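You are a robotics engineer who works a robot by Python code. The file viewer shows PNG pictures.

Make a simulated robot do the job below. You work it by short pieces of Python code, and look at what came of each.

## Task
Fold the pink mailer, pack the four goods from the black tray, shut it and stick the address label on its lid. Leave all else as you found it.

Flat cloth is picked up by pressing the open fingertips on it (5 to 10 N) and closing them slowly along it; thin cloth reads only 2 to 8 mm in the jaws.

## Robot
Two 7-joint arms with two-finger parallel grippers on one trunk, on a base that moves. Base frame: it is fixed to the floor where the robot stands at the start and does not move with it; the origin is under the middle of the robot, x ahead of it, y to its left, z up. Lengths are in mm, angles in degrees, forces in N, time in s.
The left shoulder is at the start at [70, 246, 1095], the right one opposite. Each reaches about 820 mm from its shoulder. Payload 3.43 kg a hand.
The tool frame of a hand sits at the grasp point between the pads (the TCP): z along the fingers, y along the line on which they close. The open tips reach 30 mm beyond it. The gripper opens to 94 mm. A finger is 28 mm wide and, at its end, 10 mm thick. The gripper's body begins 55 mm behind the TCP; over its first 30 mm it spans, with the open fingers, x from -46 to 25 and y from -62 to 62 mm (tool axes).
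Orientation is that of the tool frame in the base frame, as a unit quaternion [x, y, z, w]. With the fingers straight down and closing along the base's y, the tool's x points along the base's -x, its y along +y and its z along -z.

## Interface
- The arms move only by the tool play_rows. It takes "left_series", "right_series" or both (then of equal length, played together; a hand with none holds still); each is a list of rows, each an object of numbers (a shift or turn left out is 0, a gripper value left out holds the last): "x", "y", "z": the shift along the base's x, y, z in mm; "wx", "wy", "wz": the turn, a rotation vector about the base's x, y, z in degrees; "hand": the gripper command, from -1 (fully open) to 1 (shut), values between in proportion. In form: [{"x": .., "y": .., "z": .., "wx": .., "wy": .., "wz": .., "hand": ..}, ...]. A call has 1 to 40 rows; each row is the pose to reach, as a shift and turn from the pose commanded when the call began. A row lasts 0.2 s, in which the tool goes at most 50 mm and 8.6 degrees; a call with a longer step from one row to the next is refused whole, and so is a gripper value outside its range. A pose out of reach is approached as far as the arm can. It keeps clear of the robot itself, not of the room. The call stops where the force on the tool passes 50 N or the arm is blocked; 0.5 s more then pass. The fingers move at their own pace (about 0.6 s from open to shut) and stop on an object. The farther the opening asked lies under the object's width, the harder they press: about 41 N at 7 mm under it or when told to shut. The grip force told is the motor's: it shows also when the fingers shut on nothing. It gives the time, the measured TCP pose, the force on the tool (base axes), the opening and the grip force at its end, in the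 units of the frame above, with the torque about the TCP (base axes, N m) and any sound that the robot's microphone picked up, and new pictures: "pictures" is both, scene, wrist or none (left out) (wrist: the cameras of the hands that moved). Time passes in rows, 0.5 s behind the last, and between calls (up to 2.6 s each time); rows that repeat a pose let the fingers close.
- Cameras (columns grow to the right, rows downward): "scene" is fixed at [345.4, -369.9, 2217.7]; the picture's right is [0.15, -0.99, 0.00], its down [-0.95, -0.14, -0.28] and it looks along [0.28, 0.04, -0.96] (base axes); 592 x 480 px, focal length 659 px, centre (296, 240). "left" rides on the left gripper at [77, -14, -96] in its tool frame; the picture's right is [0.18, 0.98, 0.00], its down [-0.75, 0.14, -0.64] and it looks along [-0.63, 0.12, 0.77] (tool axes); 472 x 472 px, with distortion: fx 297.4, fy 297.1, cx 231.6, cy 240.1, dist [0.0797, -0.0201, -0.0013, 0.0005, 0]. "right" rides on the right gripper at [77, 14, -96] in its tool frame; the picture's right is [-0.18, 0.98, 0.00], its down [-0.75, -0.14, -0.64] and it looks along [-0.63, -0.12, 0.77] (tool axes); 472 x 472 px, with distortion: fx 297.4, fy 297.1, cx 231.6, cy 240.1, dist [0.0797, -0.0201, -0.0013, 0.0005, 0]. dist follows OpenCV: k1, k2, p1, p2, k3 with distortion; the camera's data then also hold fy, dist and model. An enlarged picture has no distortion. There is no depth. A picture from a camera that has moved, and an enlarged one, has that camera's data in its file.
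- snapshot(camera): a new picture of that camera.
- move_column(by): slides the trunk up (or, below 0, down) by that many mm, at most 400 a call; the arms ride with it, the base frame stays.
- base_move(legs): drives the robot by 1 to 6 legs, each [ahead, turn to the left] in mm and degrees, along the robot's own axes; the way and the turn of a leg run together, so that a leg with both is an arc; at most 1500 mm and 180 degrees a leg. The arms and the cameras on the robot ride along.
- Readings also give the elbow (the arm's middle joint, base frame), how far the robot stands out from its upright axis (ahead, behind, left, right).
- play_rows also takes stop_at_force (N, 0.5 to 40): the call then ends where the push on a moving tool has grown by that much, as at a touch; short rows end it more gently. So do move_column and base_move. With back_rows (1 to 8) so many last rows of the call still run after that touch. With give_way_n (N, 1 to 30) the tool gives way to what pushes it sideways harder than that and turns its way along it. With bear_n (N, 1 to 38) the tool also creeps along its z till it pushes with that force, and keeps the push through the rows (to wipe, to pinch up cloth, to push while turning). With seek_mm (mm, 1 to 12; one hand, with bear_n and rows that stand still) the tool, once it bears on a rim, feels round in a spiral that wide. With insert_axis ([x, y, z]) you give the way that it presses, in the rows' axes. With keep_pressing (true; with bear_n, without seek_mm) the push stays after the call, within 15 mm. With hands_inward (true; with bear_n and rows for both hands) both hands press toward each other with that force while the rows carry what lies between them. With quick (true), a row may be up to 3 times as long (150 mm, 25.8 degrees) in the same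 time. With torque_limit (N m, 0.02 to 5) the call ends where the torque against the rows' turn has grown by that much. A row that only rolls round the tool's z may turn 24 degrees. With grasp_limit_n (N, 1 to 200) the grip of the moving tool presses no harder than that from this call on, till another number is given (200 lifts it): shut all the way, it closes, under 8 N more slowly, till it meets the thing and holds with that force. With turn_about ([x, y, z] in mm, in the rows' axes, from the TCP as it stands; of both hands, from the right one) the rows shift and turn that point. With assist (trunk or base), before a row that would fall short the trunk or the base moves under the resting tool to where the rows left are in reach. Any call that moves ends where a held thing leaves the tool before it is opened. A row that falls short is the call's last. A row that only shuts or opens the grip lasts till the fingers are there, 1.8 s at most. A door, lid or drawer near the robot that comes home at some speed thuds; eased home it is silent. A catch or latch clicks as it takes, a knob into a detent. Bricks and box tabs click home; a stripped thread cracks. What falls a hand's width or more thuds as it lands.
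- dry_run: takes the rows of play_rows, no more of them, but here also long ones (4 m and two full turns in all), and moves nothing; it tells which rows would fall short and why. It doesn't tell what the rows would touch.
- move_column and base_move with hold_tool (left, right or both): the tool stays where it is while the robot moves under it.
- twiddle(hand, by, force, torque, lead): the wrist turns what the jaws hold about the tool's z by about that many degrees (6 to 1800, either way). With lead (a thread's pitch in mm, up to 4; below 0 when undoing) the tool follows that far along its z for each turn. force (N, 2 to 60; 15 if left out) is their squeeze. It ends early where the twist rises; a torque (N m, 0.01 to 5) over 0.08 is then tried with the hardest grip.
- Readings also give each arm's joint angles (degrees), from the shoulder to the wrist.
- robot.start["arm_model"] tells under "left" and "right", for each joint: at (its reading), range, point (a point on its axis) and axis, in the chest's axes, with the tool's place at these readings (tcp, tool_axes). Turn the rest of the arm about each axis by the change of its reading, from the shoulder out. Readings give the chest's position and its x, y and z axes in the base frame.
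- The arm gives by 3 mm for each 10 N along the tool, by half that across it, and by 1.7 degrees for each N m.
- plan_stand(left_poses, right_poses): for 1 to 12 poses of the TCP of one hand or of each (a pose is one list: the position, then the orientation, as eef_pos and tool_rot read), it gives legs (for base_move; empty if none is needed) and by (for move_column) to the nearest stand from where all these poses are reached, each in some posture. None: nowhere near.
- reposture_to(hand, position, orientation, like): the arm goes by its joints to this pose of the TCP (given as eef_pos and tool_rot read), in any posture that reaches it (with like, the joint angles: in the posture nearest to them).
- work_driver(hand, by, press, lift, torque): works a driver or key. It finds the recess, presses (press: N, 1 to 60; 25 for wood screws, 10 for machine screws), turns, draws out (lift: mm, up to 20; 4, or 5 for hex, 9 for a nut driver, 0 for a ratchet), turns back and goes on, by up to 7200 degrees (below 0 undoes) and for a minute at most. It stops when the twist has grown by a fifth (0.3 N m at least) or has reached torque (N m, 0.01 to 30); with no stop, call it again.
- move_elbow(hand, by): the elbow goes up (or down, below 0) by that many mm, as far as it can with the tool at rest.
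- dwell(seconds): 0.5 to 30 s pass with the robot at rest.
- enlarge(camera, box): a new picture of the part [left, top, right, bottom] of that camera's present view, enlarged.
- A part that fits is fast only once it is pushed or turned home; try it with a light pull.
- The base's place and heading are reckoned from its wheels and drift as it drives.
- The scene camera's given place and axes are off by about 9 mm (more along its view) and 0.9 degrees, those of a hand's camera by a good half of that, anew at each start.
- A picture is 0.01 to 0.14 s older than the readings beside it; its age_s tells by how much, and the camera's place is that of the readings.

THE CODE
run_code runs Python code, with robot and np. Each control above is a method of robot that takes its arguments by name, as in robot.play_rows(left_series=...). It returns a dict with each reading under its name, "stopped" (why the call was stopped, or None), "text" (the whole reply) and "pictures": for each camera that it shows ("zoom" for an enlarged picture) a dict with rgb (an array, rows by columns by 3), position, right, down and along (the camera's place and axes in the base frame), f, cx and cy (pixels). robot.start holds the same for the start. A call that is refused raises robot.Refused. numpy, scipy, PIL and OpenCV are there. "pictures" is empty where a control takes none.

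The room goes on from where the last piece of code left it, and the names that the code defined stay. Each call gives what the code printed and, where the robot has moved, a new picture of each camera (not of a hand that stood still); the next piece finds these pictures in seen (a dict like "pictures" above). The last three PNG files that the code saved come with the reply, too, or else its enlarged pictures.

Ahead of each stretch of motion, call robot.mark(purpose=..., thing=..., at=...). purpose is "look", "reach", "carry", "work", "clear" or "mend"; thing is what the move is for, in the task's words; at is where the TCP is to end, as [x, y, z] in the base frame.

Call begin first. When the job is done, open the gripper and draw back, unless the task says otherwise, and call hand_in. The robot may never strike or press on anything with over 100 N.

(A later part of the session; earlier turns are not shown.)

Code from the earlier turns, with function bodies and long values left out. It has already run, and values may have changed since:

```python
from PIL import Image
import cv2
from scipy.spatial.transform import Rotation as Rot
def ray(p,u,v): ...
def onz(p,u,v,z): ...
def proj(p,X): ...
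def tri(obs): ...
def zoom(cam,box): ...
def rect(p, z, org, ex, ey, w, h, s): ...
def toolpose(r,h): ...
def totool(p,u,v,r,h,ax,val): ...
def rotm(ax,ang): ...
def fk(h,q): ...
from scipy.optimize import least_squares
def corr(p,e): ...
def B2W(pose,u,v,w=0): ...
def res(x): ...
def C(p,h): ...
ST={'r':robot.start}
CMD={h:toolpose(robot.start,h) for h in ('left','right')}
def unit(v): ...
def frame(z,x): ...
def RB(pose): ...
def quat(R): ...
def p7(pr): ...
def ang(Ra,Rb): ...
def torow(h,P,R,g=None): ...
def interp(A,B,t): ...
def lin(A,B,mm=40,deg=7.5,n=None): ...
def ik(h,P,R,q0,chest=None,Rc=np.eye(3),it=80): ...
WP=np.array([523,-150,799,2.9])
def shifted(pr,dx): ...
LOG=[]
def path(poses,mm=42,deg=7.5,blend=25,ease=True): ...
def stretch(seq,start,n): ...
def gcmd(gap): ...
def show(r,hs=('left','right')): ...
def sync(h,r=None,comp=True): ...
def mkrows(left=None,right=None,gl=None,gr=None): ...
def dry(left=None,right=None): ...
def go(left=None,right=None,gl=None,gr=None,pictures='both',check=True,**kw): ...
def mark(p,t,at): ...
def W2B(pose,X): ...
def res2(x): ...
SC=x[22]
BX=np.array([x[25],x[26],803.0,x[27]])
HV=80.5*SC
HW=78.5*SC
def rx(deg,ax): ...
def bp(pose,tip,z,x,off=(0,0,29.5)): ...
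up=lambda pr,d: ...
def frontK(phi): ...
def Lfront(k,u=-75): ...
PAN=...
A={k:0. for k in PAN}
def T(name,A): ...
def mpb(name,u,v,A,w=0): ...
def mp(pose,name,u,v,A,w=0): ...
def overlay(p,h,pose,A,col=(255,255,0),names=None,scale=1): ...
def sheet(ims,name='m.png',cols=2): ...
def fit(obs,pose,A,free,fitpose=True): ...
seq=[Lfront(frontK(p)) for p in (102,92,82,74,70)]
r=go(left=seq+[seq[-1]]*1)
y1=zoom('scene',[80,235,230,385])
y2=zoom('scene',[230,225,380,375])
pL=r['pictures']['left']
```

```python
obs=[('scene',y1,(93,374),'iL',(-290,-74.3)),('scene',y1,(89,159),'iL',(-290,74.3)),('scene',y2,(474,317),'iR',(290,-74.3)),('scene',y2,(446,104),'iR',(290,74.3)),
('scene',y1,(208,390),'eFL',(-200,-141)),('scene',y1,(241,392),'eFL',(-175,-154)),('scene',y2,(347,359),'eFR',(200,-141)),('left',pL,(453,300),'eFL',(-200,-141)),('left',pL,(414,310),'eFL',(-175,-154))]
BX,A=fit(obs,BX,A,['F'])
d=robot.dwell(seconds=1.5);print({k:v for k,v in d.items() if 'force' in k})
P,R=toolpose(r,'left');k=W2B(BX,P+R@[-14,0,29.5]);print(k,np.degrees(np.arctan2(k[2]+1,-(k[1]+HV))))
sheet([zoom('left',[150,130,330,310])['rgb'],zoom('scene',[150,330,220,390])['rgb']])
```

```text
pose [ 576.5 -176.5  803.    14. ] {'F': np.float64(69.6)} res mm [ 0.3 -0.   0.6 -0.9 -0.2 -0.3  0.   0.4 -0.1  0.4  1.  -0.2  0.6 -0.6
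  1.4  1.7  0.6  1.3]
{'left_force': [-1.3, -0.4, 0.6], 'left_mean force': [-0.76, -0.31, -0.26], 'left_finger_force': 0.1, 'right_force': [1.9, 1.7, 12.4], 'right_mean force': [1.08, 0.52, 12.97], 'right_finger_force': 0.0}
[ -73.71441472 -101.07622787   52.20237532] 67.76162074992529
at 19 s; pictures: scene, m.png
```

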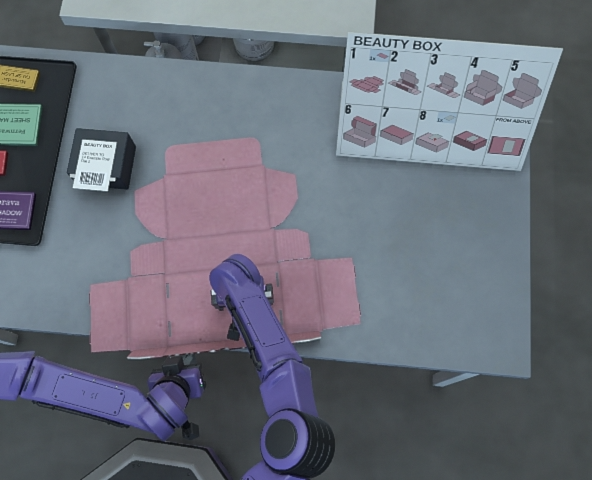

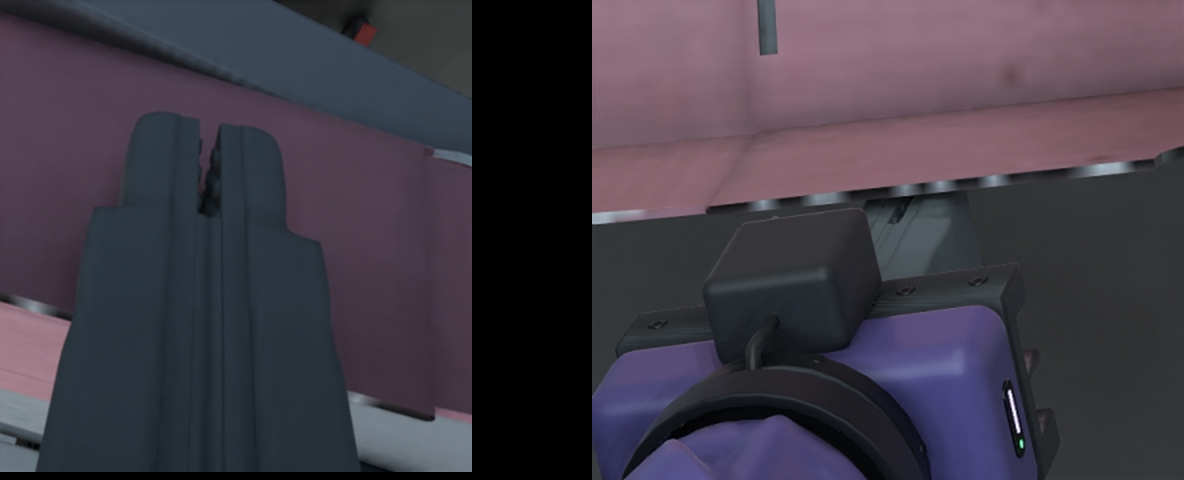

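```python
seq=[Lfront(frontK(p)) for p in [76,88,100,112,122,130,136,138,138,138,138]]
mark('work','front wall of the pink mailer',seq[-1][0])
r=go(left=seq)
P,R=toolpose(r,'left');k=W2B(BX,P+R@[-14,0,29.5]);print(k,np.degrees(np.arctan2(k[2]+1,-(k[1]+HV))))
y1=zoom('scene',[80,235,230,385]);y2=zoom('scene',[230,225,380,375]);pL=r['pictures']['left']
A['F']=135
sheet([overlay(y1,'scene',BX,A),overlay(y2,'scene',BX,A)])
```

```text
t 20.8 stopped: None
  left P [ 492.5 -117.2  862. ] err [-2.9 -0.5  4.8] 0.6 F [-6.6, -0.6, 4.4] M [0.06, 0.0, 0.07] gap 1.9 0.3 q [98.9, -4.3, 70.4, 86.7, -86.9, -86.3, 139.7]
  right P [ 588.2 -220.2  833. ] err [2.2 0.9 3.6] 0.4 F [3.3, 0.0, 12.2] M [0.21, 0.03, -0.18] gap 93.9 0.0 q [108.0, 31.0, 49.0, 77.5, -44.7, -75.7, 42.3]
  extra {'left_mean force': [-7.49, 0.05, 4.62], 'right_mean force': [3.96, 1.03, 10.91], 'right_still pressing with': 12, "left joints allow a turn about the tool's z of": [310.0, -30.0]}
[-75.36835797 -40.23445802  40.71817612] 133.13623776271604
at 21 s; pictures: scene, left, m.png
```

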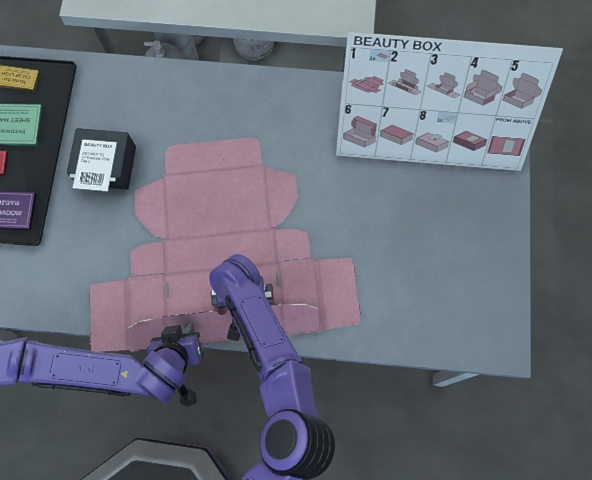

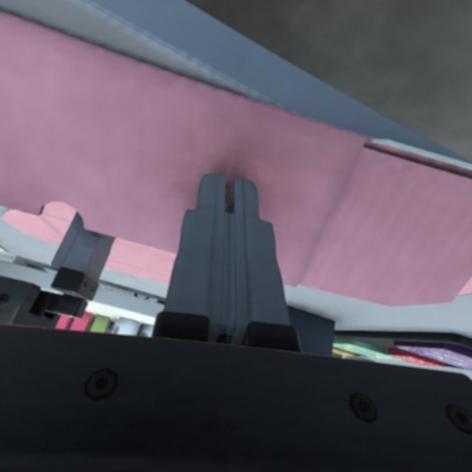

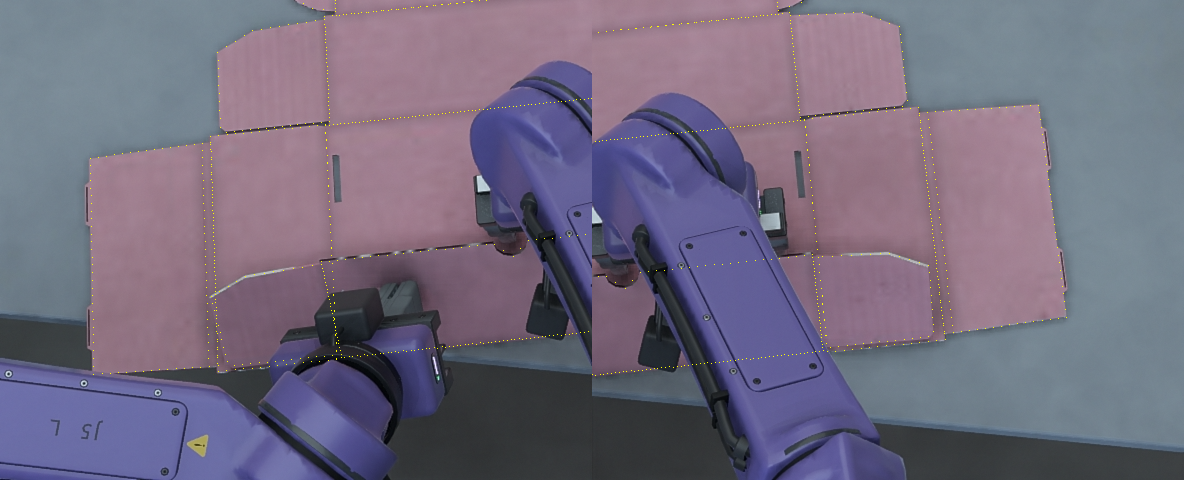

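```python
def wallforce(r):
    P,R=toolpose(r,'left');k=W2B(BX,P+R@[-14,0,29.5]);ph=np.arctan2(k[2]+1,-(k[1]+HV));F=RB(BX).T@np.array(r.get('left_mean force',r['left_force']))
    print('>> angle',round(np.degrees(ph)+1.8,1),'Fn',round(-(F[1]*np.sin(ph)+F[2]*np.cos(ph)),2),'Ft',round(-F[1]*np.cos(ph)+F[2]*np.sin(ph),2))
wallforce(r)
mark('clear','front wall of the pink mailer',Lfront(frontK(70))[0])
for ps in ([133,124,120,120,120],[112,104,102,102,102],[94,84,76,72,72,72]):
    r=go(left=[Lfront(frontK(p)) for p in ps],pictures='both' if ps[-1]<80 else 'none');wallforce(r)
y1=zoom('scene',[80,235,230,385]);y2=zoom('scene',[230,225,380,375]);pL=r['pictures']['left']
A['F']=80
sheet([overlay(y1,'scene',BX,A),overlay(y2,'scene',BX,A)])
```

```text
>> angle 134.9 Fn 8.45 Ft -1.59
t 21.9 stopped: None
  left P [ 482.  -119.6  869.4] err [-0.1  0.4  1.1] 0.4 F [-1.3, -0.4, 0.1] M [-0.01, 0.03, 0.0] gap 1.8 0.1 q [100.7, -4.5, 70.8, 88.8, -85.2, -87.3, 141.7]
  right P [ 588.2 -220.2  833. ] err [2.2 0.9 3.6] 0.3 F [2.4, 1.1, 12.6] M [0.21, 0.07, -0.19] gap 93.9 0.1 q [108.1, 31.1, 49.0, 77.6, -44.6, -75.8, 42.4]
  extra {'left_mean force': [-3.08, -1.02, 0.17], 'right_mean force': [1.68, 0.75, 12.88], 'right_still pressing with': 12, "left joints allow a turn about the tool's z of": [310.0, -30.0]}
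>> angle 121.8 Fn 2.89 Ft -1.47
t 23.1 stopped: None
  left P [ 466.1 -124.4  875.8] err [-0.  -0.4  1.2] 0.5 F [0.2, -0.2, 0.2] M [0.01, 0.0, -0.03] gap 1.8 0.0 q [101.3, -5.0, 71.7, 91.0, -84.3, -89.5, 144.7]
  right P [ 588.3 -220.2  833. ] err [2.3 0.9 3.6] 0.3 F [1.3, 1.1, 13.6] M [0.21, 0.05, -0.2] gap 93.9 0.1 q [107.9, 31.0, 49.0, 77.6, -44.8, -75.6, 42.4]
  extra {'left_mean force': [-1.06, 0.07, 0.16], 'right_mean force': [1.17, 0.18, 12.28], 'right_still pressing with': 12, "left joints allow a turn about the tool's z of": [310.0, -30.0]}
>> angle 103.7 Fn 1.02 Ft -0.05
t 24.5 stopped: None
  left P [ 438.  -131.3  874.3] err [ 0.1 -0.3  1.2] 0.5 F [0.3, 0.1, 0.2] M [0.01, 0.0, 0.04] gap 1.8 0.0 q [103.2, -7.0, 70.9, 94.2, -82.9, -90.2, 149.7]
  right P [ 588.3 -220.2  833. ] err [2.3 0.9 3.6] 0.3 F [1.3, 0.9, 11.5] M [0.17, 0.04, -0.17] gap 93.9 0.1 q [108.0, 31.0, 48.9, 77.6, -44.7, -75.6, 42.3]
  extra {'left_mean force': [0.19, -0.05, -0.05], 'right_mean force': [1.01, 0.77, 12.22], 'right_still pressing with': 12, "left joints allow a turn about the tool's z of": [320.0, -20.0]}
>> angle 74.1 Fn -0.15 Ft -0.1
at 25 s; pictures: scene, left, m.png
```

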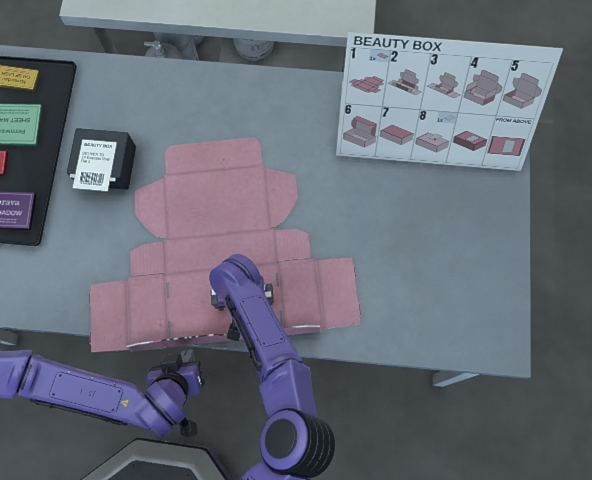

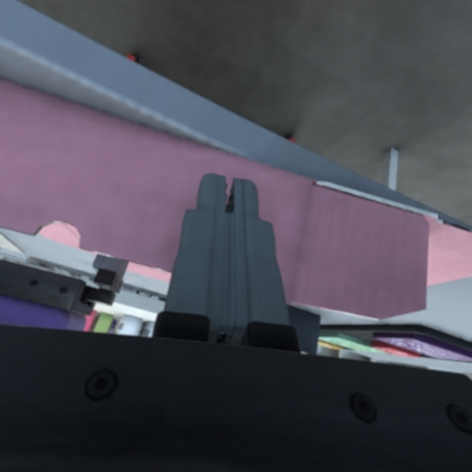

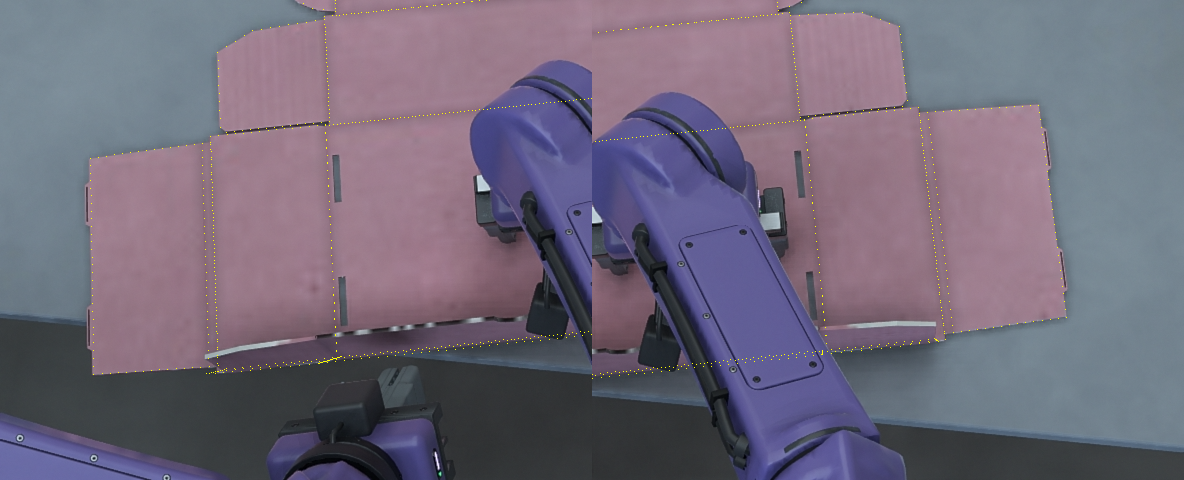

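```python
obs=[('scene',y1,(93,374),'iL',(-290,-74.3)),('scene',y1,(89,159),'iL',(-290,74.3)),('scene',y2,(474,317),'iR',(290,-74.3)),('scene',y2,(446,104),'iR',(290,74.3)),
('scene',y1,(205,355),'eFL',(-200,-141)),('scene',y1,(240,346),'eFL',(-175,-154)),('scene',y2,(344,322),'eFR',(200,-141)),('left',pL,(426,310),'eFL',(-200,-141)),('left',pL,(380,320),'eFL',(-175,-154))]
BX,A=fit(obs,BX,A,['F'])
print(W2B(BX,[475.5-1+0.051*100,-100,801]),W2B(BX,[475.5-1+0.051*300,-300,801]))
```

```text
pose [ 576.2 -176.4  803.    14. ] {'F': np.float64(91.8)} res mm [ 0.2  0.5  0.4 -0.3 -0.3 -0.3 -0.2  0.4  0.2 -0.2 -0.5  0.9 -0.1 -0.1
 -0.8  0.4  0.   1. ]
[-97.52116633 -75.18717605  -2.        ] [  98.99280318 -113.73973483   -2.        ]
at 25 s; pictures: none, as the robot has not moved
```

```python
print('cam extent',totool(C(y1,'scene'),545,338,r,'right',2,-112),totool(C(y1,'scene'),527,330,r,'right',2,-112),totool(C(y1,'scene'),563,338,r,'right',2,-112))
print('wrist',totool(C(y1,'scene'),540,62,r,'right',2,-200),totool(C(y1,'scene'),471,140,r,'right',2,-200))
def chain(Apos,yaw,th,fw,phi,lam,gl=80,gu=150,uL=0,hL=45):
    """front crease centre at Apos (world), base pitch th, front wall angle to base fw, back crease phi, lid crease lam -> (left pose, right pose)"""
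    Rb=RB([0,0,0,yaw]);R1=Rb@rx(th,(1,0,0))
    Rf=R1@rx(-(fw-90),(1,0,0))
    L=(Apos+Rf@[uL,0,hL],Rf@frame((0,0,-1),(-1,0,0)))
    Bp=Apos+R1@[0,2*HV,0];R2=R1@rx(phi,(1,0,0));Cp=Bp+R2@[0,HW,0];R3=R2@rx(lam,(1,0,0))
    Rr=(Cp+R3@[gu,gl,0],R3@frame((-1,0,0),(0,-1,0)))
    return L,Rr
def iktrace(h,seq,dx=0,dz=0,every=1,q=None):
    q=np.array(ST['r'][h+'_joint angles']) if q is None else q;ch=np.array(ST['r']['chest position'])+[dx,0,dz];Rc=np.array(ST['r']['chest axes']).T
    for i,(P,R) in enumerate(seq):
        q,e=ik(h,P,R,q,ch,Rc)
        if i%every==0 or i==len(seq)-1 or e>1:print(h,i,P.round(0),q.round(0),round(e,1))
    return q
A0=B2W(BX,0,-HV,-1)
L0,_=chain(A0,14,0,92,0,0)
L1,R1=chain(np.array([470,-130,880.]),-12,5,67,-12,-6)
A2=B2W(WP,0,-HV,-1)
Ls=[];Rs=[]
for ph,lam in ((35,0),(70,0),(100,-5),(120,-18),(135,-30)):
    a_,b_=chain(A2,2.9,0,90,ph,lam);Ls.append(a_);Rs.append(b_)
for dx in (110,):
    sl=path([CMD['left'],up(L0,100),L0,L1,Ls[0]]);sr=path([CMD['right'],up(CMD['right'],130),(R1[0]+[0,-100,40],R1[1]),R1]+Rs)
    iktrace('left',sl,dx,every=5);iktrace('right',sr,dx,every=4)
    for h,ps in (('left',[up(L0,100),L0,L1,Ls[0]]),('right',[up(CMD['right'],130),(R1[0]+[0,-100,40],R1[1]),R1]+Rs)):
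        print(h,robot.dry_run(**{h+'_series':[torow(h,*shifted(p,dx)) for p in ps]})['text'][:500])
```

```text
cam extent [ 101.17148149   20.44564277 -112.        ] [  95.2788282    30.71821295 -112.        ] [ 102.33122971    9.80279256 -112.        ]
wrist [ -44.06919777    2.6714372  -200.        ] [  -2.69364665   45.30208311 -200.        ]
left 0 [ 440. -134.  876.] [108. -12.  73. 108. -77. -95. 163.] 0.0
left 5 [ 464. -158.  904.] [ 99.  -5.  82. 101. -73. -93. 113.] 0.0
left 10 [ 488. -182.  932.] [  94.  -10.   91.   83.  -58. -104.   68.] 0.0
left 15 [ 495. -188.  855.] [  83.  -15.   88.   73.  -64. -106.   43.] 0.0
left 20 [ 448. -132.  904.] [  93.   -3.   86.  108.  -76. -108.   48.] 0.1
left 24 [ 444. -154.  847.] [  83.   -7.   85.   90.  -64. -104.   44.] 0.2
right 0 [ 586. -221.  852.] [123.  44.  42. 109. -54. -72.  56.] 0.0
right 4 [ 608. -251.  952.] [131.  54.  46. 103. -34. -84.  48.] 0.0
right 8 [ 656. -319.  936.] [115.  61.  52.  80.  -9. -86.  26.] 0.0
right 12 [ 705. -387.  920.] [  89.   50.   62.   38.   36. -113.   23.] 0.0
right 13 [ 717. -404.  916.] [  78.   38.   71.   11.   54. -134.   38.] 3.2
right 14 [ 730. -421.  911.] [  78.   43.   58.   19.   66. -126.   32.] 23.4
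right 15 [ 742. -433.  906.] [  75.   43.   56.   19.   75. -125.   32.] 39.3
right 16 [ 745. -398.  889.] [  73.   40.   56.   19.   76. -123.   30.] 28.7
right 17 [ 745. -359.  874.] [  72.   37.   57.   19.   75. -120.   28.] 16.4
right 18 [ 744. -335.  870.] [  72.   35.   59.   19.   73. -120.   21.] 13.0
right 19 [ 743. -327.  873.] [  72.   34.   60.   19.   73. -122.   16.] 14.6
right 20 [ 742. -319.  877.] [  72.   33.   61.   19.   72. -124.   10.] 16.1
right 21 [ 741. -312.  881.] [  72.   33.   62.   19.   72. -126.    4.] 17.5
right 22 [ 740. -304.  885.] [  73.   32.   61.   19.   72. -127.   -1.] 18.6
right 23 [ 739. -296.  889.] [  74.   31.   61.   19.   72. -129.   -7.] 19.5
right 24 [ 734. -291.  895.] [  75.   31.   61.   19.   72. -131.  -13.] 15.7
right 25 [ 721. -290.  906.] [  73.   27.   66.   11.   77. -142.  -10.] 1.3
right 28 [ 673. -293.  942.] [  92.   51.   53.   57.   58. -113.  -56.] 0.0
right 32 [ 586. -297.  955.] [ 103.   71.   50.   85.   42. -100.  -92.] 0.0
right 34 [ 535. -300.  934.] [ 103.   81.   49.   94.   34.  -97. -104.] 0.0
left every row is in reach
right right hand would fall short: row 2, 3, 4, 5 (row 2: the arm is stretched; short by 52.0 mm and 18.0 degrees; another posture of the arm reaches the last pose; with assist the robot looks for a place from which the rows are in reach)
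at 25 s; pictures: scene
```

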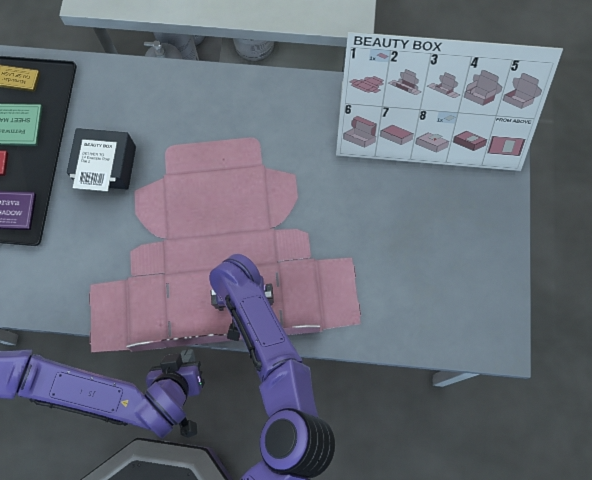

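```python
def chain(Apos,yaw,th,fw,phi,lam,gl=80,gu=150,uL=0,hL=45,iy=0):
    Rb=RB([0,0,0,yaw]);R1=Rb@rx(th,(1,0,0))
    Rf=R1@rx(-(fw-90),(1,0,0))
    L=(Apos+Rf@[uL,0,hL],Rf@frame((0,0,-1),(-1,0,0)))
    Bp=Apos+R1@[0,2*HV,0];R2=R1@rx(phi,(1,0,0));Cp=Bp+R2@[0,HW,0];R3=R2@rx(lam,(1,0,0))
    Rr=(Cp+R3@[gu,gl,0],R3@frame((-np.cos(np.radians(iy)),np.sin(np.radians(iy)),0),(0,-1,0)))
    return L,Rr
for dx,Ax,Ay,Az,yaw in ((130,450,-110,880,-15),(130,440,-100,870,-20),(150,460,-110,880,-15),(150,450,-90,870,-18),(170,470,-90,880,-15)):
    L1,R1=chain(np.array([Ax,Ay,Az*1.]),yaw,5,65,-12,-6,iy=5)
    pre=(R1[0]-R1[1][:,2]*75,R1[1])
    Ls=[];Rs=[]
    for t,(ph,lam) in zip((0,.3,.7,1,1),((35,0),(70,0),(100,-5),(120,-18),(135,-30))):
        a_,b_=chain(np.array([Ax,Ay,802.])*(1-t)+t*np.array([480,-130,802]),yaw*(1-t),0,90,ph,lam,iy=5);Ls.append(a_);Rs.append(b_)
    print('==',dx,Ax,Ay,yaw,'wrist dist',np.linalg.norm(pre[0]-pre[1][:,2]*190-[70+dx,-246,1095]).round())
    for h,ps in (('left',[up(L0,100),L0,L1]+Ls),('right',[up(CMD['right'],130),pre,R1]+Rs)):
        print(h,robot.dry_run(**{h+'_series':[torow(h,*shifted(p,dx)) for p in ps]})['text'][:300])
```

```text
== 130 450 -110 -15 wrist dist 586.0
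left every row is in reach
right every row is in reach
== 130 440 -100 -20 wrist dist 556.0
left every row is in reach
right every row is in reach
== 150 460 -110 -15 wrist dist 579.0
left every row is in reach
right every row is in reach
== 150 450 -90 -18 wrist dist 552.0
left every row is in reach
right every row is in reach
== 170 470 -90 -15 wrist dist 561.0
left every row is in reach
right every row is in reach
at 25 s; pictures: scene
```

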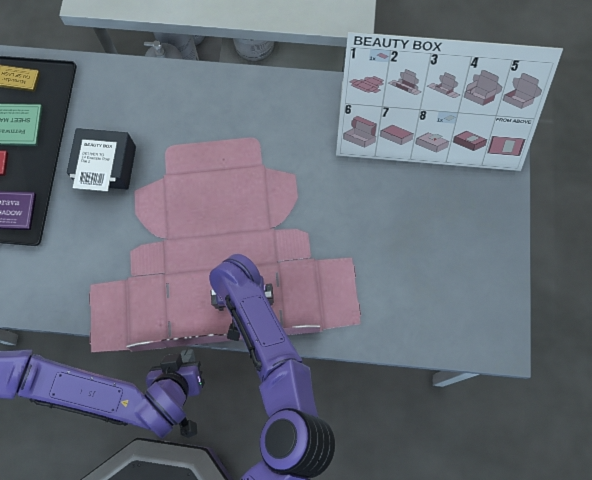

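```python
DX=160
sync('right')
A0=B2W(BX,0,-HV,-1)
L0,_=chain(A0,BX[3],0,92,0,0)
Lpre=up(L0,85)
L1,R1=chain(np.array([470,-110,880.]),-14,5,65,-12,-6,iy=5)
Rwait=(R1[0]-R1[1][:,2]*130+[-15,0,60],rx(-25,R1[1][:,0])@R1[1] if (rx(-25,R1[1][:,0])@R1[1])[2,2]<R1[1][2,2] else rx(25,R1[1][:,0])@R1[1])
print(Rwait[0],Rwait[1][:,2])
pr=path([CMD['right'],up(CMD['right'],105),shifted(Rwait,DX)],blend=60)
Lb=(CMD['left'][0]+[-50,0,25],CMD['left'][1])
pl=path([CMD['left'],Lb,shifted(Lpre,DX)],blend=40)
print(len(pl),len(pr))
mark('reach','front wall and lid of the pink mailer',Lpre[0])
n=max(len(pl),len(pr))
r=go(pl,pr,gl=[.96]*3+[gcmd(40)],gr=[-1]*4+[gcmd(50)])
```

```text
[ 680.14711983 -454.19746447  928.95271826] [ 0.2008561   0.88041975 -0.42955545]
15 13
t 28.7 stopped: None
  left P [ 340.2 -194.3  931.5] err [-0.5  0.9 -0.5] 0.2 F [0.0, -0.4, 0.8] M [0.0, -0.01, 0.0] gap 39.8 0.0 q [92.3, -14.9, 92.6, 79.2, -50.0, -111.8, 54.9]
  right P [ 518.9 -455.8  925.3] err [-1.2 -1.6 -3.7] 0.8 F [-0.4, -0.7, 1.0] M [0.02, 0.01, 0.02] gap 50.5 0.1 q [102.8, 73.5, 56.0, 62.8, 19.4, -100.6, 28.8]
  extra {"left joints allow a turn about the tool's z of": [150.0, -140.0], "right joints allow a turn about the tool's z of": [150.0, -210.0]}
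at 29 s; pictures: scene, right, left
```

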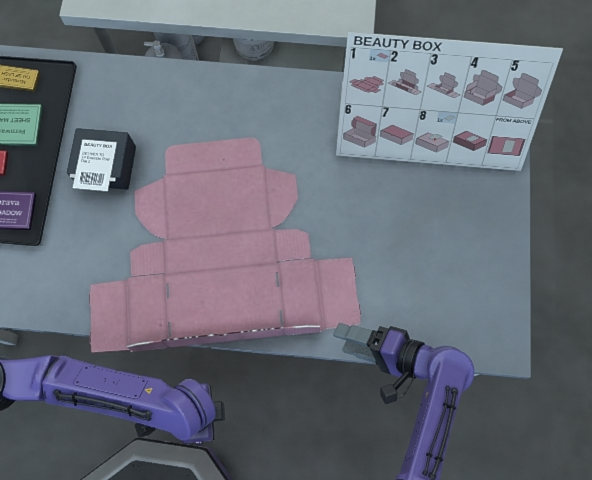

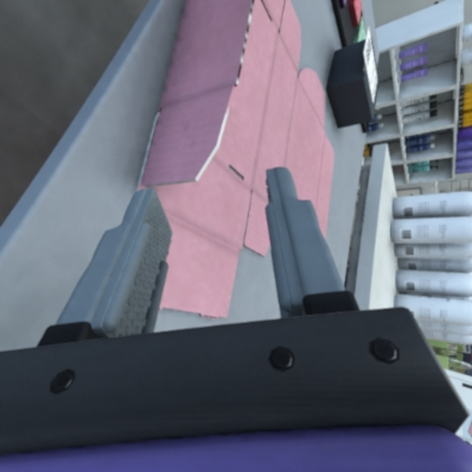

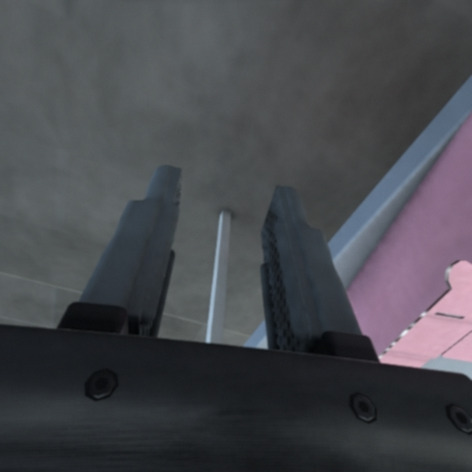

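```python
PRE=dict(r['pictures'])
sheet([overlay(PRE['left'],'left',BX,A),overlay(PRE['right'],'right',BX,A)],'pre.png')
old={h:toolpose(r,h) for h in CMD}
mark('reach','front wall of the pink mailer',Lpre[0])
r=robot.base_move(legs=[[160,0]]);ST['r']=r
print(r['robot x, y, heading'],r['chest position'],r['stopped'])
def rebase(r0,r1):
    c0,c1=np.array(r0['chest position']),np.array(r1['chest position']);a0,a1=np.array(r0['chest axes']).T,np.array(r1['chest axes']).T
    Rd=Rot.from_matrix(a1@a0.T).as_matrix()
    for h in CMD: CMD[h]=(c1+Rd@(CMD[h][0]-c0),Rd@CMD[h][1])
rebase(LOG[-1],r);LOG.append(r);show(r)
pl_=robot.snapshot(camera='left')['pictures']['left'];pr_=robot.snapshot(camera='right')['pictures']['right']
sheet([overlay(pl_,'left',BX,A,scale=1.5),overlay(pr_,'right',BX,A,scale=1.5)])
```

```text
[157.7, -2.5, 0.0] [157.9, -0.6, 1096.0] None
t 30.7 stopped: None
  left P [ 500.2 -194.2  934.8] err [1.6 0.8 1.7] 0.3 F [-0.3, 0.7, 0.1] M [0.02, -0.02, 0.02] gap 39.8 0.1 q [92.4, -15.1, 92.6, 79.0, -49.9, -111.8, 54.9]
  right P [ 678.3 -455.5  925.6] err [-0.1 -1.8 -4.6] 0.9 F [0.2, 0.3, 0.2] M [-0.03, 0.0, 0.0] gap 50.5 0.1 q [102.8, 73.4, 56.0, 62.6, 19.5, -100.8, 28.8]
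at 31 s; pictures: scene, right, left, pre.png, m.png
```

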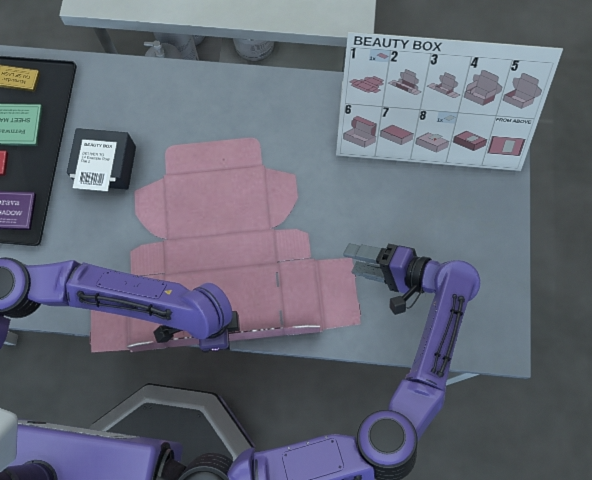

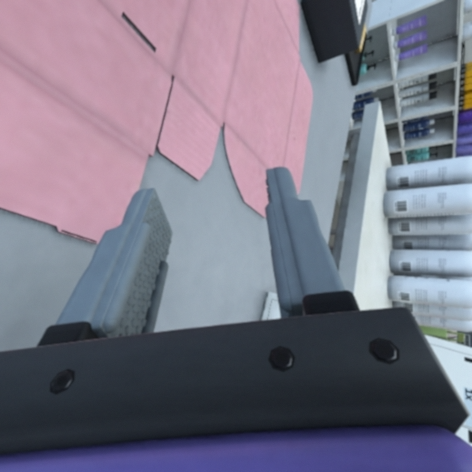

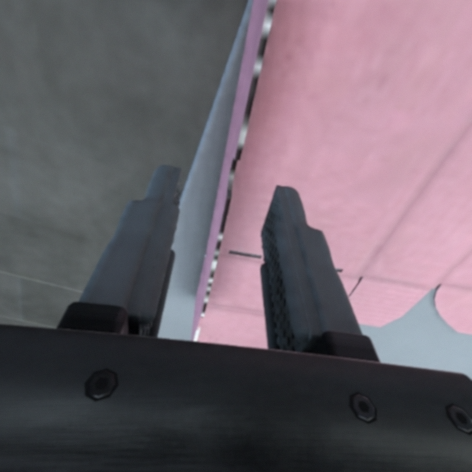

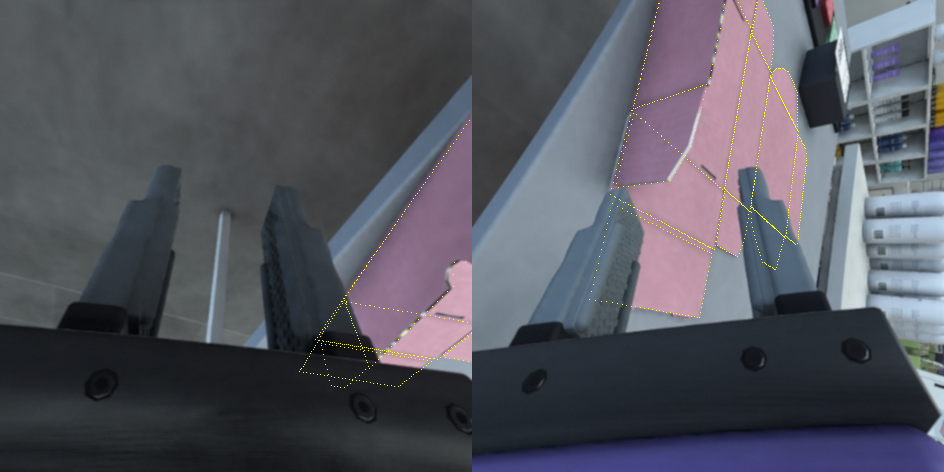

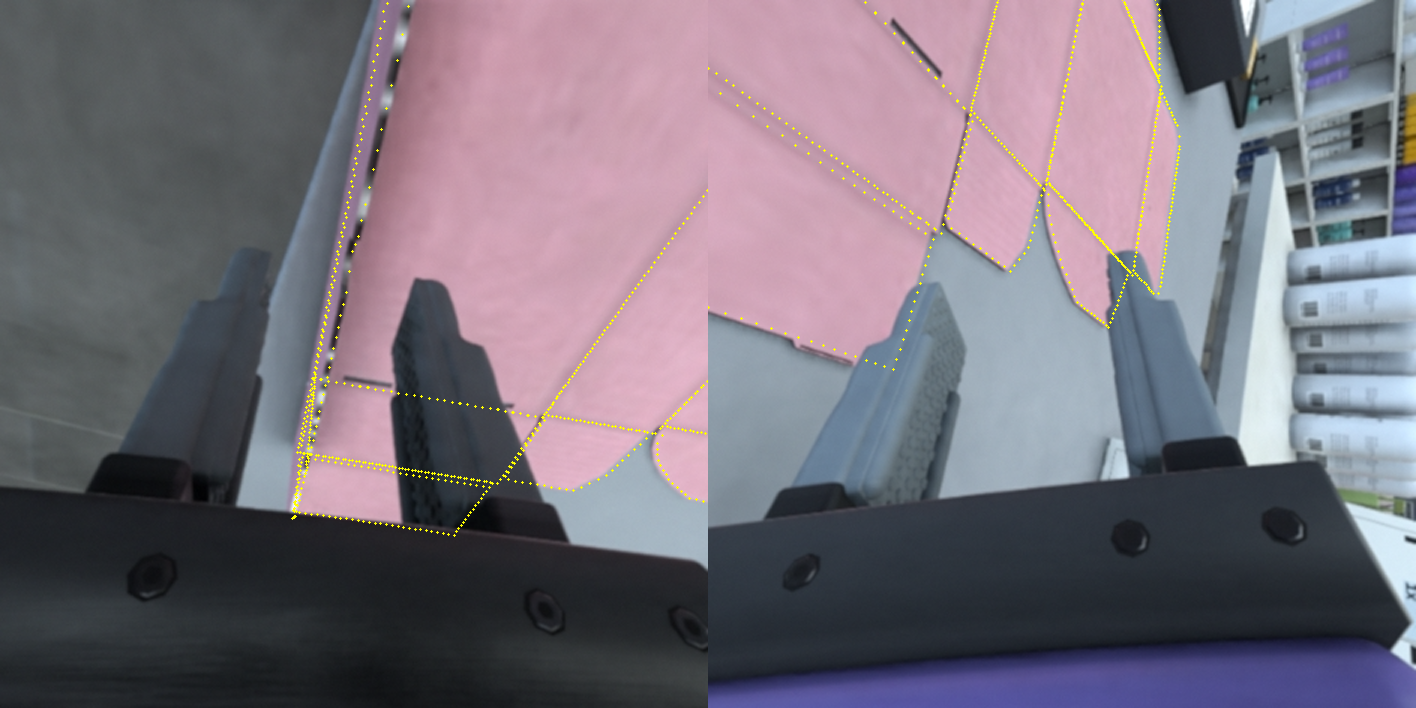

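```python
def err(h,r=None):
    r=r or ST['r'];return np.array(r[h+'_eef_pos'])-CMD[h][0]
Lg=(L0[0]-err('left')*[1,1,.5],L0[1])
seq=path([CMD['left'],Lg],mm=30)
mark('reach','front wall of the pink mailer',L0[0])
r=go(left=seq+[Lg]*2,gl=[gcmd(40)]*(len(seq)-1)+[gcmd(24),1,1])
print(W2B(BX,r['left_eef_pos']))
```

```text
t 32.6 stopped: None
  left P [ 501.  -197.1  845.6] err [ 1.8 -1.1 -0.5] 0.2 F [0.1, 0.7, -0.4] M [0.1, 0.03, 0.05] gap 7.2 41.6 q [82.8, -15.6, 86.2, 77.4, -61.9, -104.0, 50.1]
  right P [ 678.8 -455.7  925.1] err [ 0.4 -2.  -5.1] 0.8 F [-0.3, 0.6, 0.1] M [0.01, 0.02, -0.02] gap 50.5 0.1 q [103.5, 73.4, 55.1, 62.7, 19.8, -100.7, 28.8]
  extra {'left_mean force': [-0.4, -0.11, 0.24], 'right_mean force': [0.02, -0.13, 0.45], "left joints allow a turn about the tool's z of": [230.0, -130.0]}
[  1.87076734 -77.94643722  42.6       ]
at 33 s; pictures: scene, left
```

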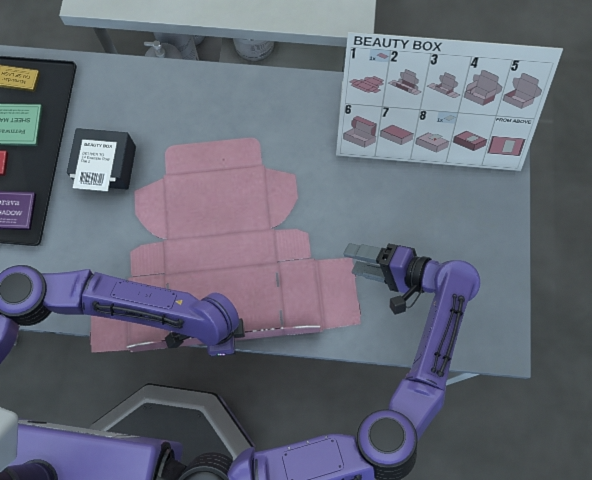

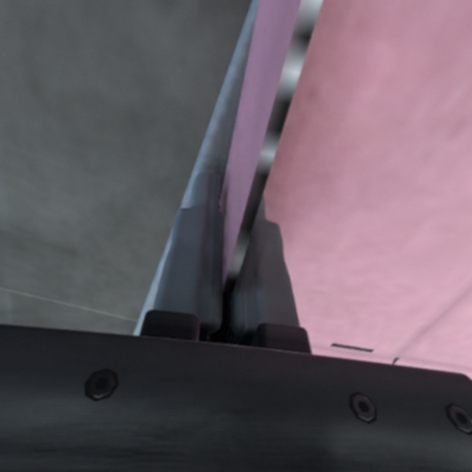

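```python
d=robot.dwell(seconds=0.5);ST['r']=d;show(d)
sheet([zoom('left',[150,130,330,340])['rgb'],zoom('scene',[130,280,290,380])['rgb']])
```

```text
t 33.1 stopped: None
  left P [ 501.1 -197.1  845.6] err [ 1.9 -1.1 -0.5] 0.2 F [-0.7, -0.9, -0.5] M [-0.13, -0.03, -0.04] gap 7.1 40.7 q [82.8, -15.6, 86.2, 77.4, -61.9, -104.0, 50.1]
  right P [ 679.3 -454.5  925.3] err [ 0.9 -0.8 -4.9] 0.8 F [0.2, -0.3, 0.4] M [0.0, 0.0, 0.0] gap 50.5 0.1 q [103.5, 73.4, 55.1, 62.7, 19.8, -100.7, 28.8]
  extra {'left_mean force': [-0.3, 0.07, 0.33], 'right_mean force': [0.24, -0.17, 0.34]}
at 33 s; pictures: scene, m.png
```

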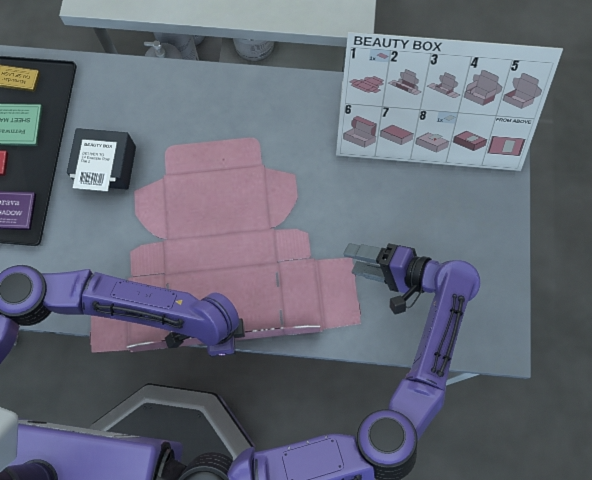

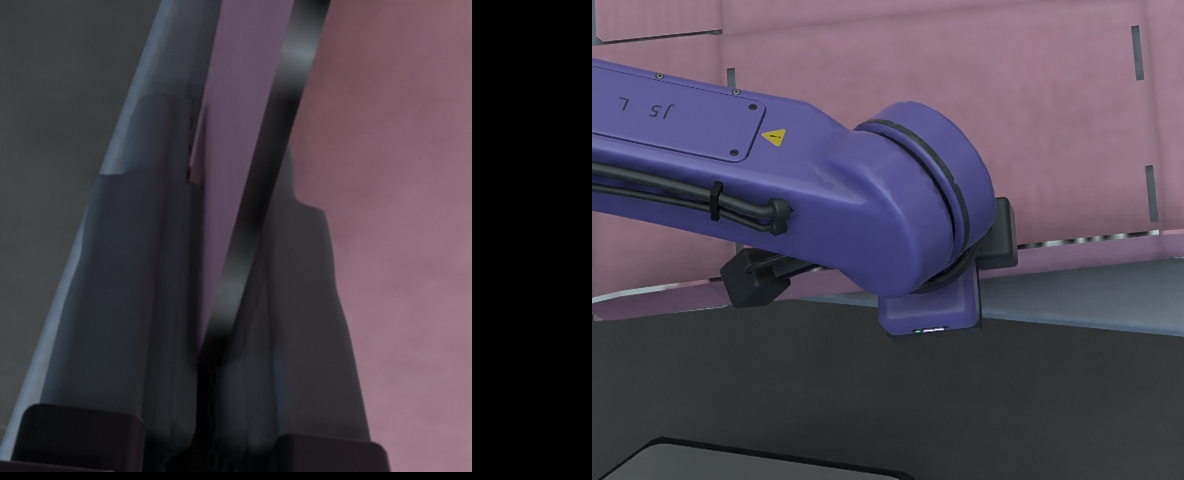

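```python
L1,R1=chain(np.array([470,-110,875.]),-14,5,65,-12,-6,iy=5)
seq=path([CMD['left'],L1],mm=14,deg=4.5)
mark('carry','pink mailer',L1[0])
r=go(left=seq+[seq[-1]]*2)
pr_=robot.snapshot(camera='right')['pictures']['right']
y1=zoom('scene',[40,150,340,400]);y2=zoom('scene',[200,170,400,380])
sheet([y1['rgb'],y2['rgb'],pr_['rgb']])
```

```text
t 35.8 stopped: None
  left P [ 451.1 -104.9  913.2] err [ 2.9 -0.3 -0.8] 0.5 F [0.3, -0.4, -0.7] M [0.02, 0.08, 0.02] gap 7.2 41.1 q [97.8, -1.3, 83.7, 122.9, -78.9, -111.1, 58.1]
  right P [ 679.4 -454.5  925.2] err [ 1.  -0.8 -5. ] 0.8 F [0.2, 0.5, 0.1] M [-0.01, -0.01, 0.01] gap 50.5 0.1 q [103.5, 73.1, 54.4, 62.5, 20.2, -100.6, 28.1]
  extra {'left_mean force': [-0.09, 0.1, -0.32], 'right_mean force': [0.39, 0.08, 0.16], "left joints allow a turn about the tool's z of": [240.0, -120.0]}
at 36 s; pictures: scene, left, m.png
```

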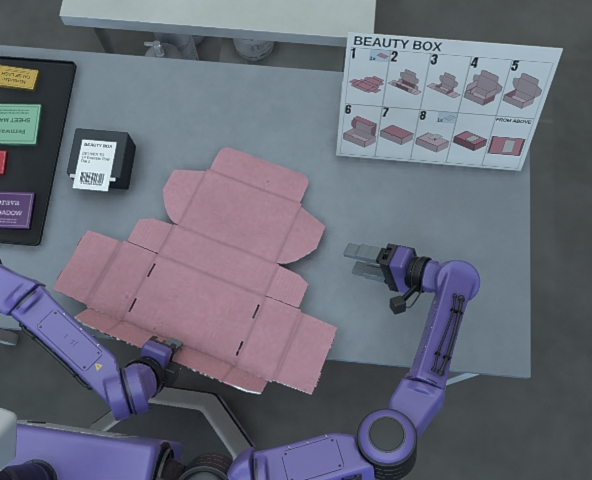

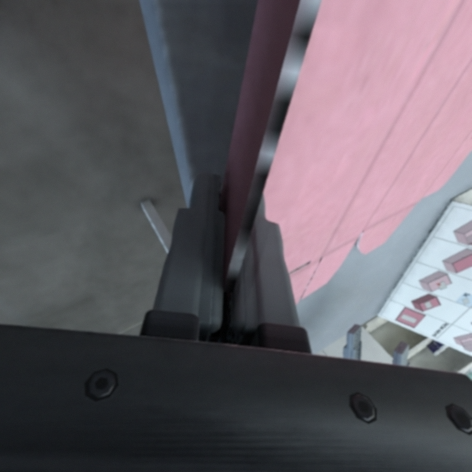

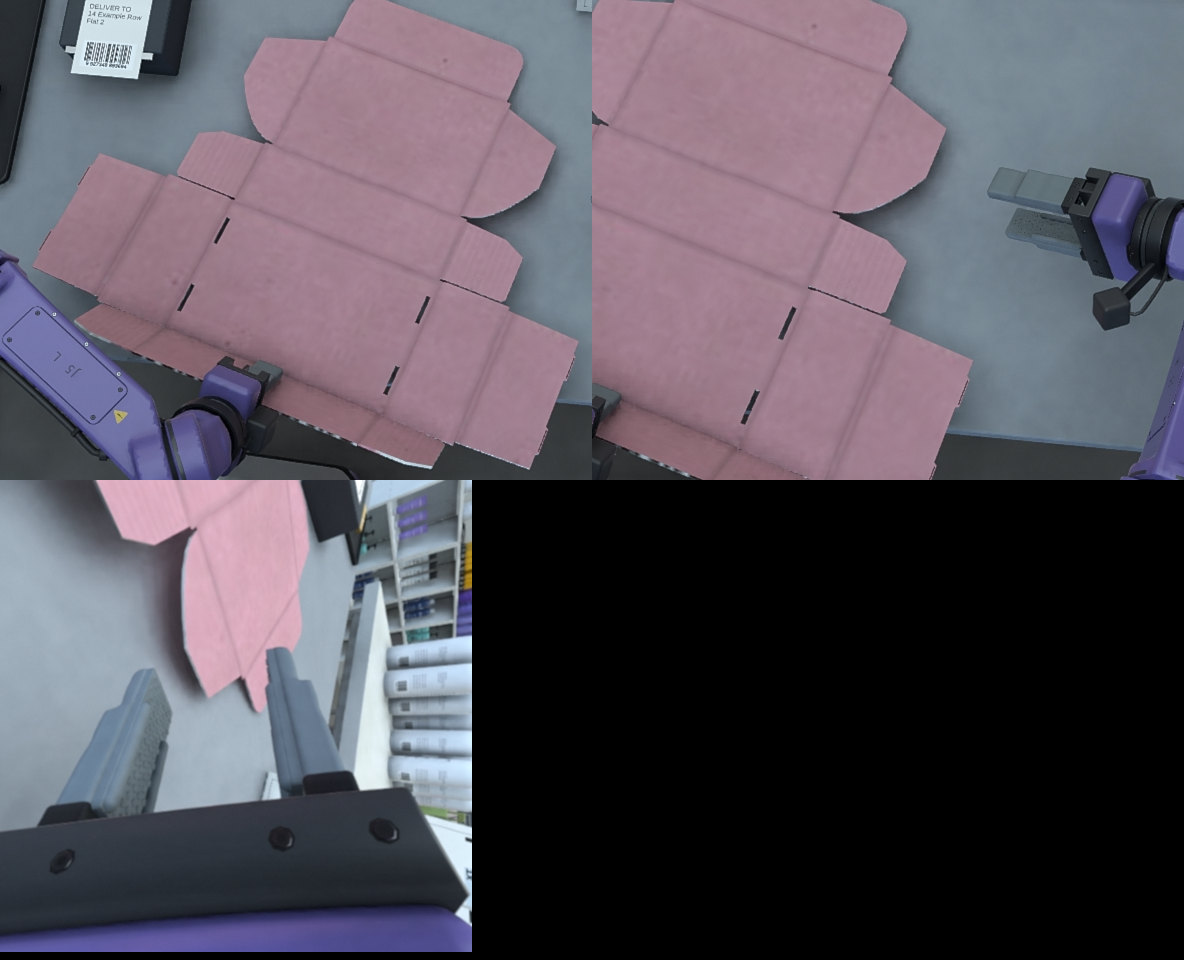

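```python
def P6(x): # x,y,z,yaw,pitch,roll -> origin, axes
    return np.array(x[:3],float),RB([0,0,0,x[3]])@rx(x[4],(1,0,0))@rx(x[5],(0,1,0))
def mp(pose,name,u,v,A,w=0):
    X=mpb(name,u,v,A,w)
    if len(pose)==4: return B2W(pose,*X)
    o,R=P6(pose);return o+R@X
def fit6(obs,pose,A,free,idx=(0,1,2,3,4,5),extra=None):
    pose=np.array(list(pose)+[0,0][:6-len(pose)],float);idx=list(idx)
    def f(x):
        ps=pose.copy();A2=dict(A);ps[idx]=x[:len(idx)]
        for k,v in zip(free,x[len(idx):]):A2[k]=v
        r=[]
        for h,p,px,n,uv in obs:
            q=C(p,h);X=mp(ps,n,uv[0],uv[1],A2,*uv[2:]);r+=list((proj(q,X)-px)*((X-q['position'])@q['along'])/q['f'])
        n0=len(r)
        if extra:r+=list(extra(ps,A2))
        return np.array(r+list(.03*(x-x0))),ps,A2,n0
    x0=np.r_[pose[idx],[A[k] for k in free]]
    so=least_squares(lambda x:f(x)[0],x0,loss='soft_l1')
    r,ps,A2,n0=f(so.x);print('pose',ps.round(1),{k:round(float(A2[k]),1) for k in free},'\nres mm',r[:len(r)-len(x0)].round(1));return ps,A2
obs=[('scene',y1,(34,264),'iL',(-290,-74.3)),('scene',y1,(99,153),'iL',(-290,74.3)),('scene',y1,(531,469),'iR',(290,-74.3)),('scene',y1,(578,341),'iR',(290,74.3)),
('scene',y1,(186,297),'base',(-121,-42.5)),('scene',y1,(222.5,231),'base',(-121,42.5)),('scene',y2,(195,323),'base',(121,42.5)),('scene',y2,(157,407),'base',(121,-42.5)),
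('scene',y1,(330,36),'lid',(-116.5,316)),('scene',y2,(300,76),'lid',(116.5,316)),('scene',y2,(354,129),'wR',(186,284.5)),('scene',y2,(334,180),'wR',(186,227)),('scene',y1,(264,38),'wL',(-186,284.5)),
('scene',y2,(314,261),'eBR',(200,141)),('scene',y2,(296,238),'eBR',(175,154)),('scene',y2,(245,212),'B',(116.5,160)),('scene',y1,(271,143),'B',(-116.5,160)),('scene',y1,(432,468),'eFR',(200,-141)),
('right',pr_,(208,217),'wR',(186,284.5)),('right',pr_,(244,197),'lid',(116.5,316)),('right',pr_,(122,60),'eBR',(200,141)),('right',pr_,(153,65),'eBR',(175,154)),('right',pr_,(195,48),'B',(116.5,160))]
A.update(F=62,B=-12,lid=-6)
def gripres(ps,A2):
    P,R=toolpose(r,'left');return (mp(ps,'F',2/SC,-80.5-43.6/SC,A2,-1)-P)*.7
PS,A=fit6(obs,[548,-130,875,-14,0,0],A,['F','B','lid','wR','oR','oL','tuck'][:6],extra=gripres)
print(mp(PS,'wR',150,159+80,A),mp(PS,'tuck',0,388,A))
sheet([overlay(y1,'scene',PS,A),overlay(pr_,'right',PS,A)])
```

```text
pose [ 5.497e+02 -1.267e+02  8.626e+02 -1.350e+01 -1.070e+01 -1.000e-01] {'F': 45.7, 'B': 1.6, 'lid': 0.8, 'wR': -1.5, 'oR': -1.0, 'oL': 1.3} 
res mm [-2.6  1.   1.1 -0.4 -1.2 -1.1  0.   0.3  0.5  0.  -0.1 -0.4  1.1 -0.1
  1.8 -0.8 -1.  -0.2 -0.3  0.7  0.1 -0.3 -0.7 -1.2  1.  -0.8  0.9  0.1
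 -0.8  1.5 -4.6  0.2  1.6  2.   0.4 -0.4 -0.5 -0.2  0.   1.4 -0.3 -1.6
  0.3  0.6  0.6 -1.  -0.9  0.1 -0.3]
[ 740.86853841 -324.76200122  823.66815534] [ 916.76593331 -215.01310032  803.07632378]
at 36 s; pictures: m.png
```

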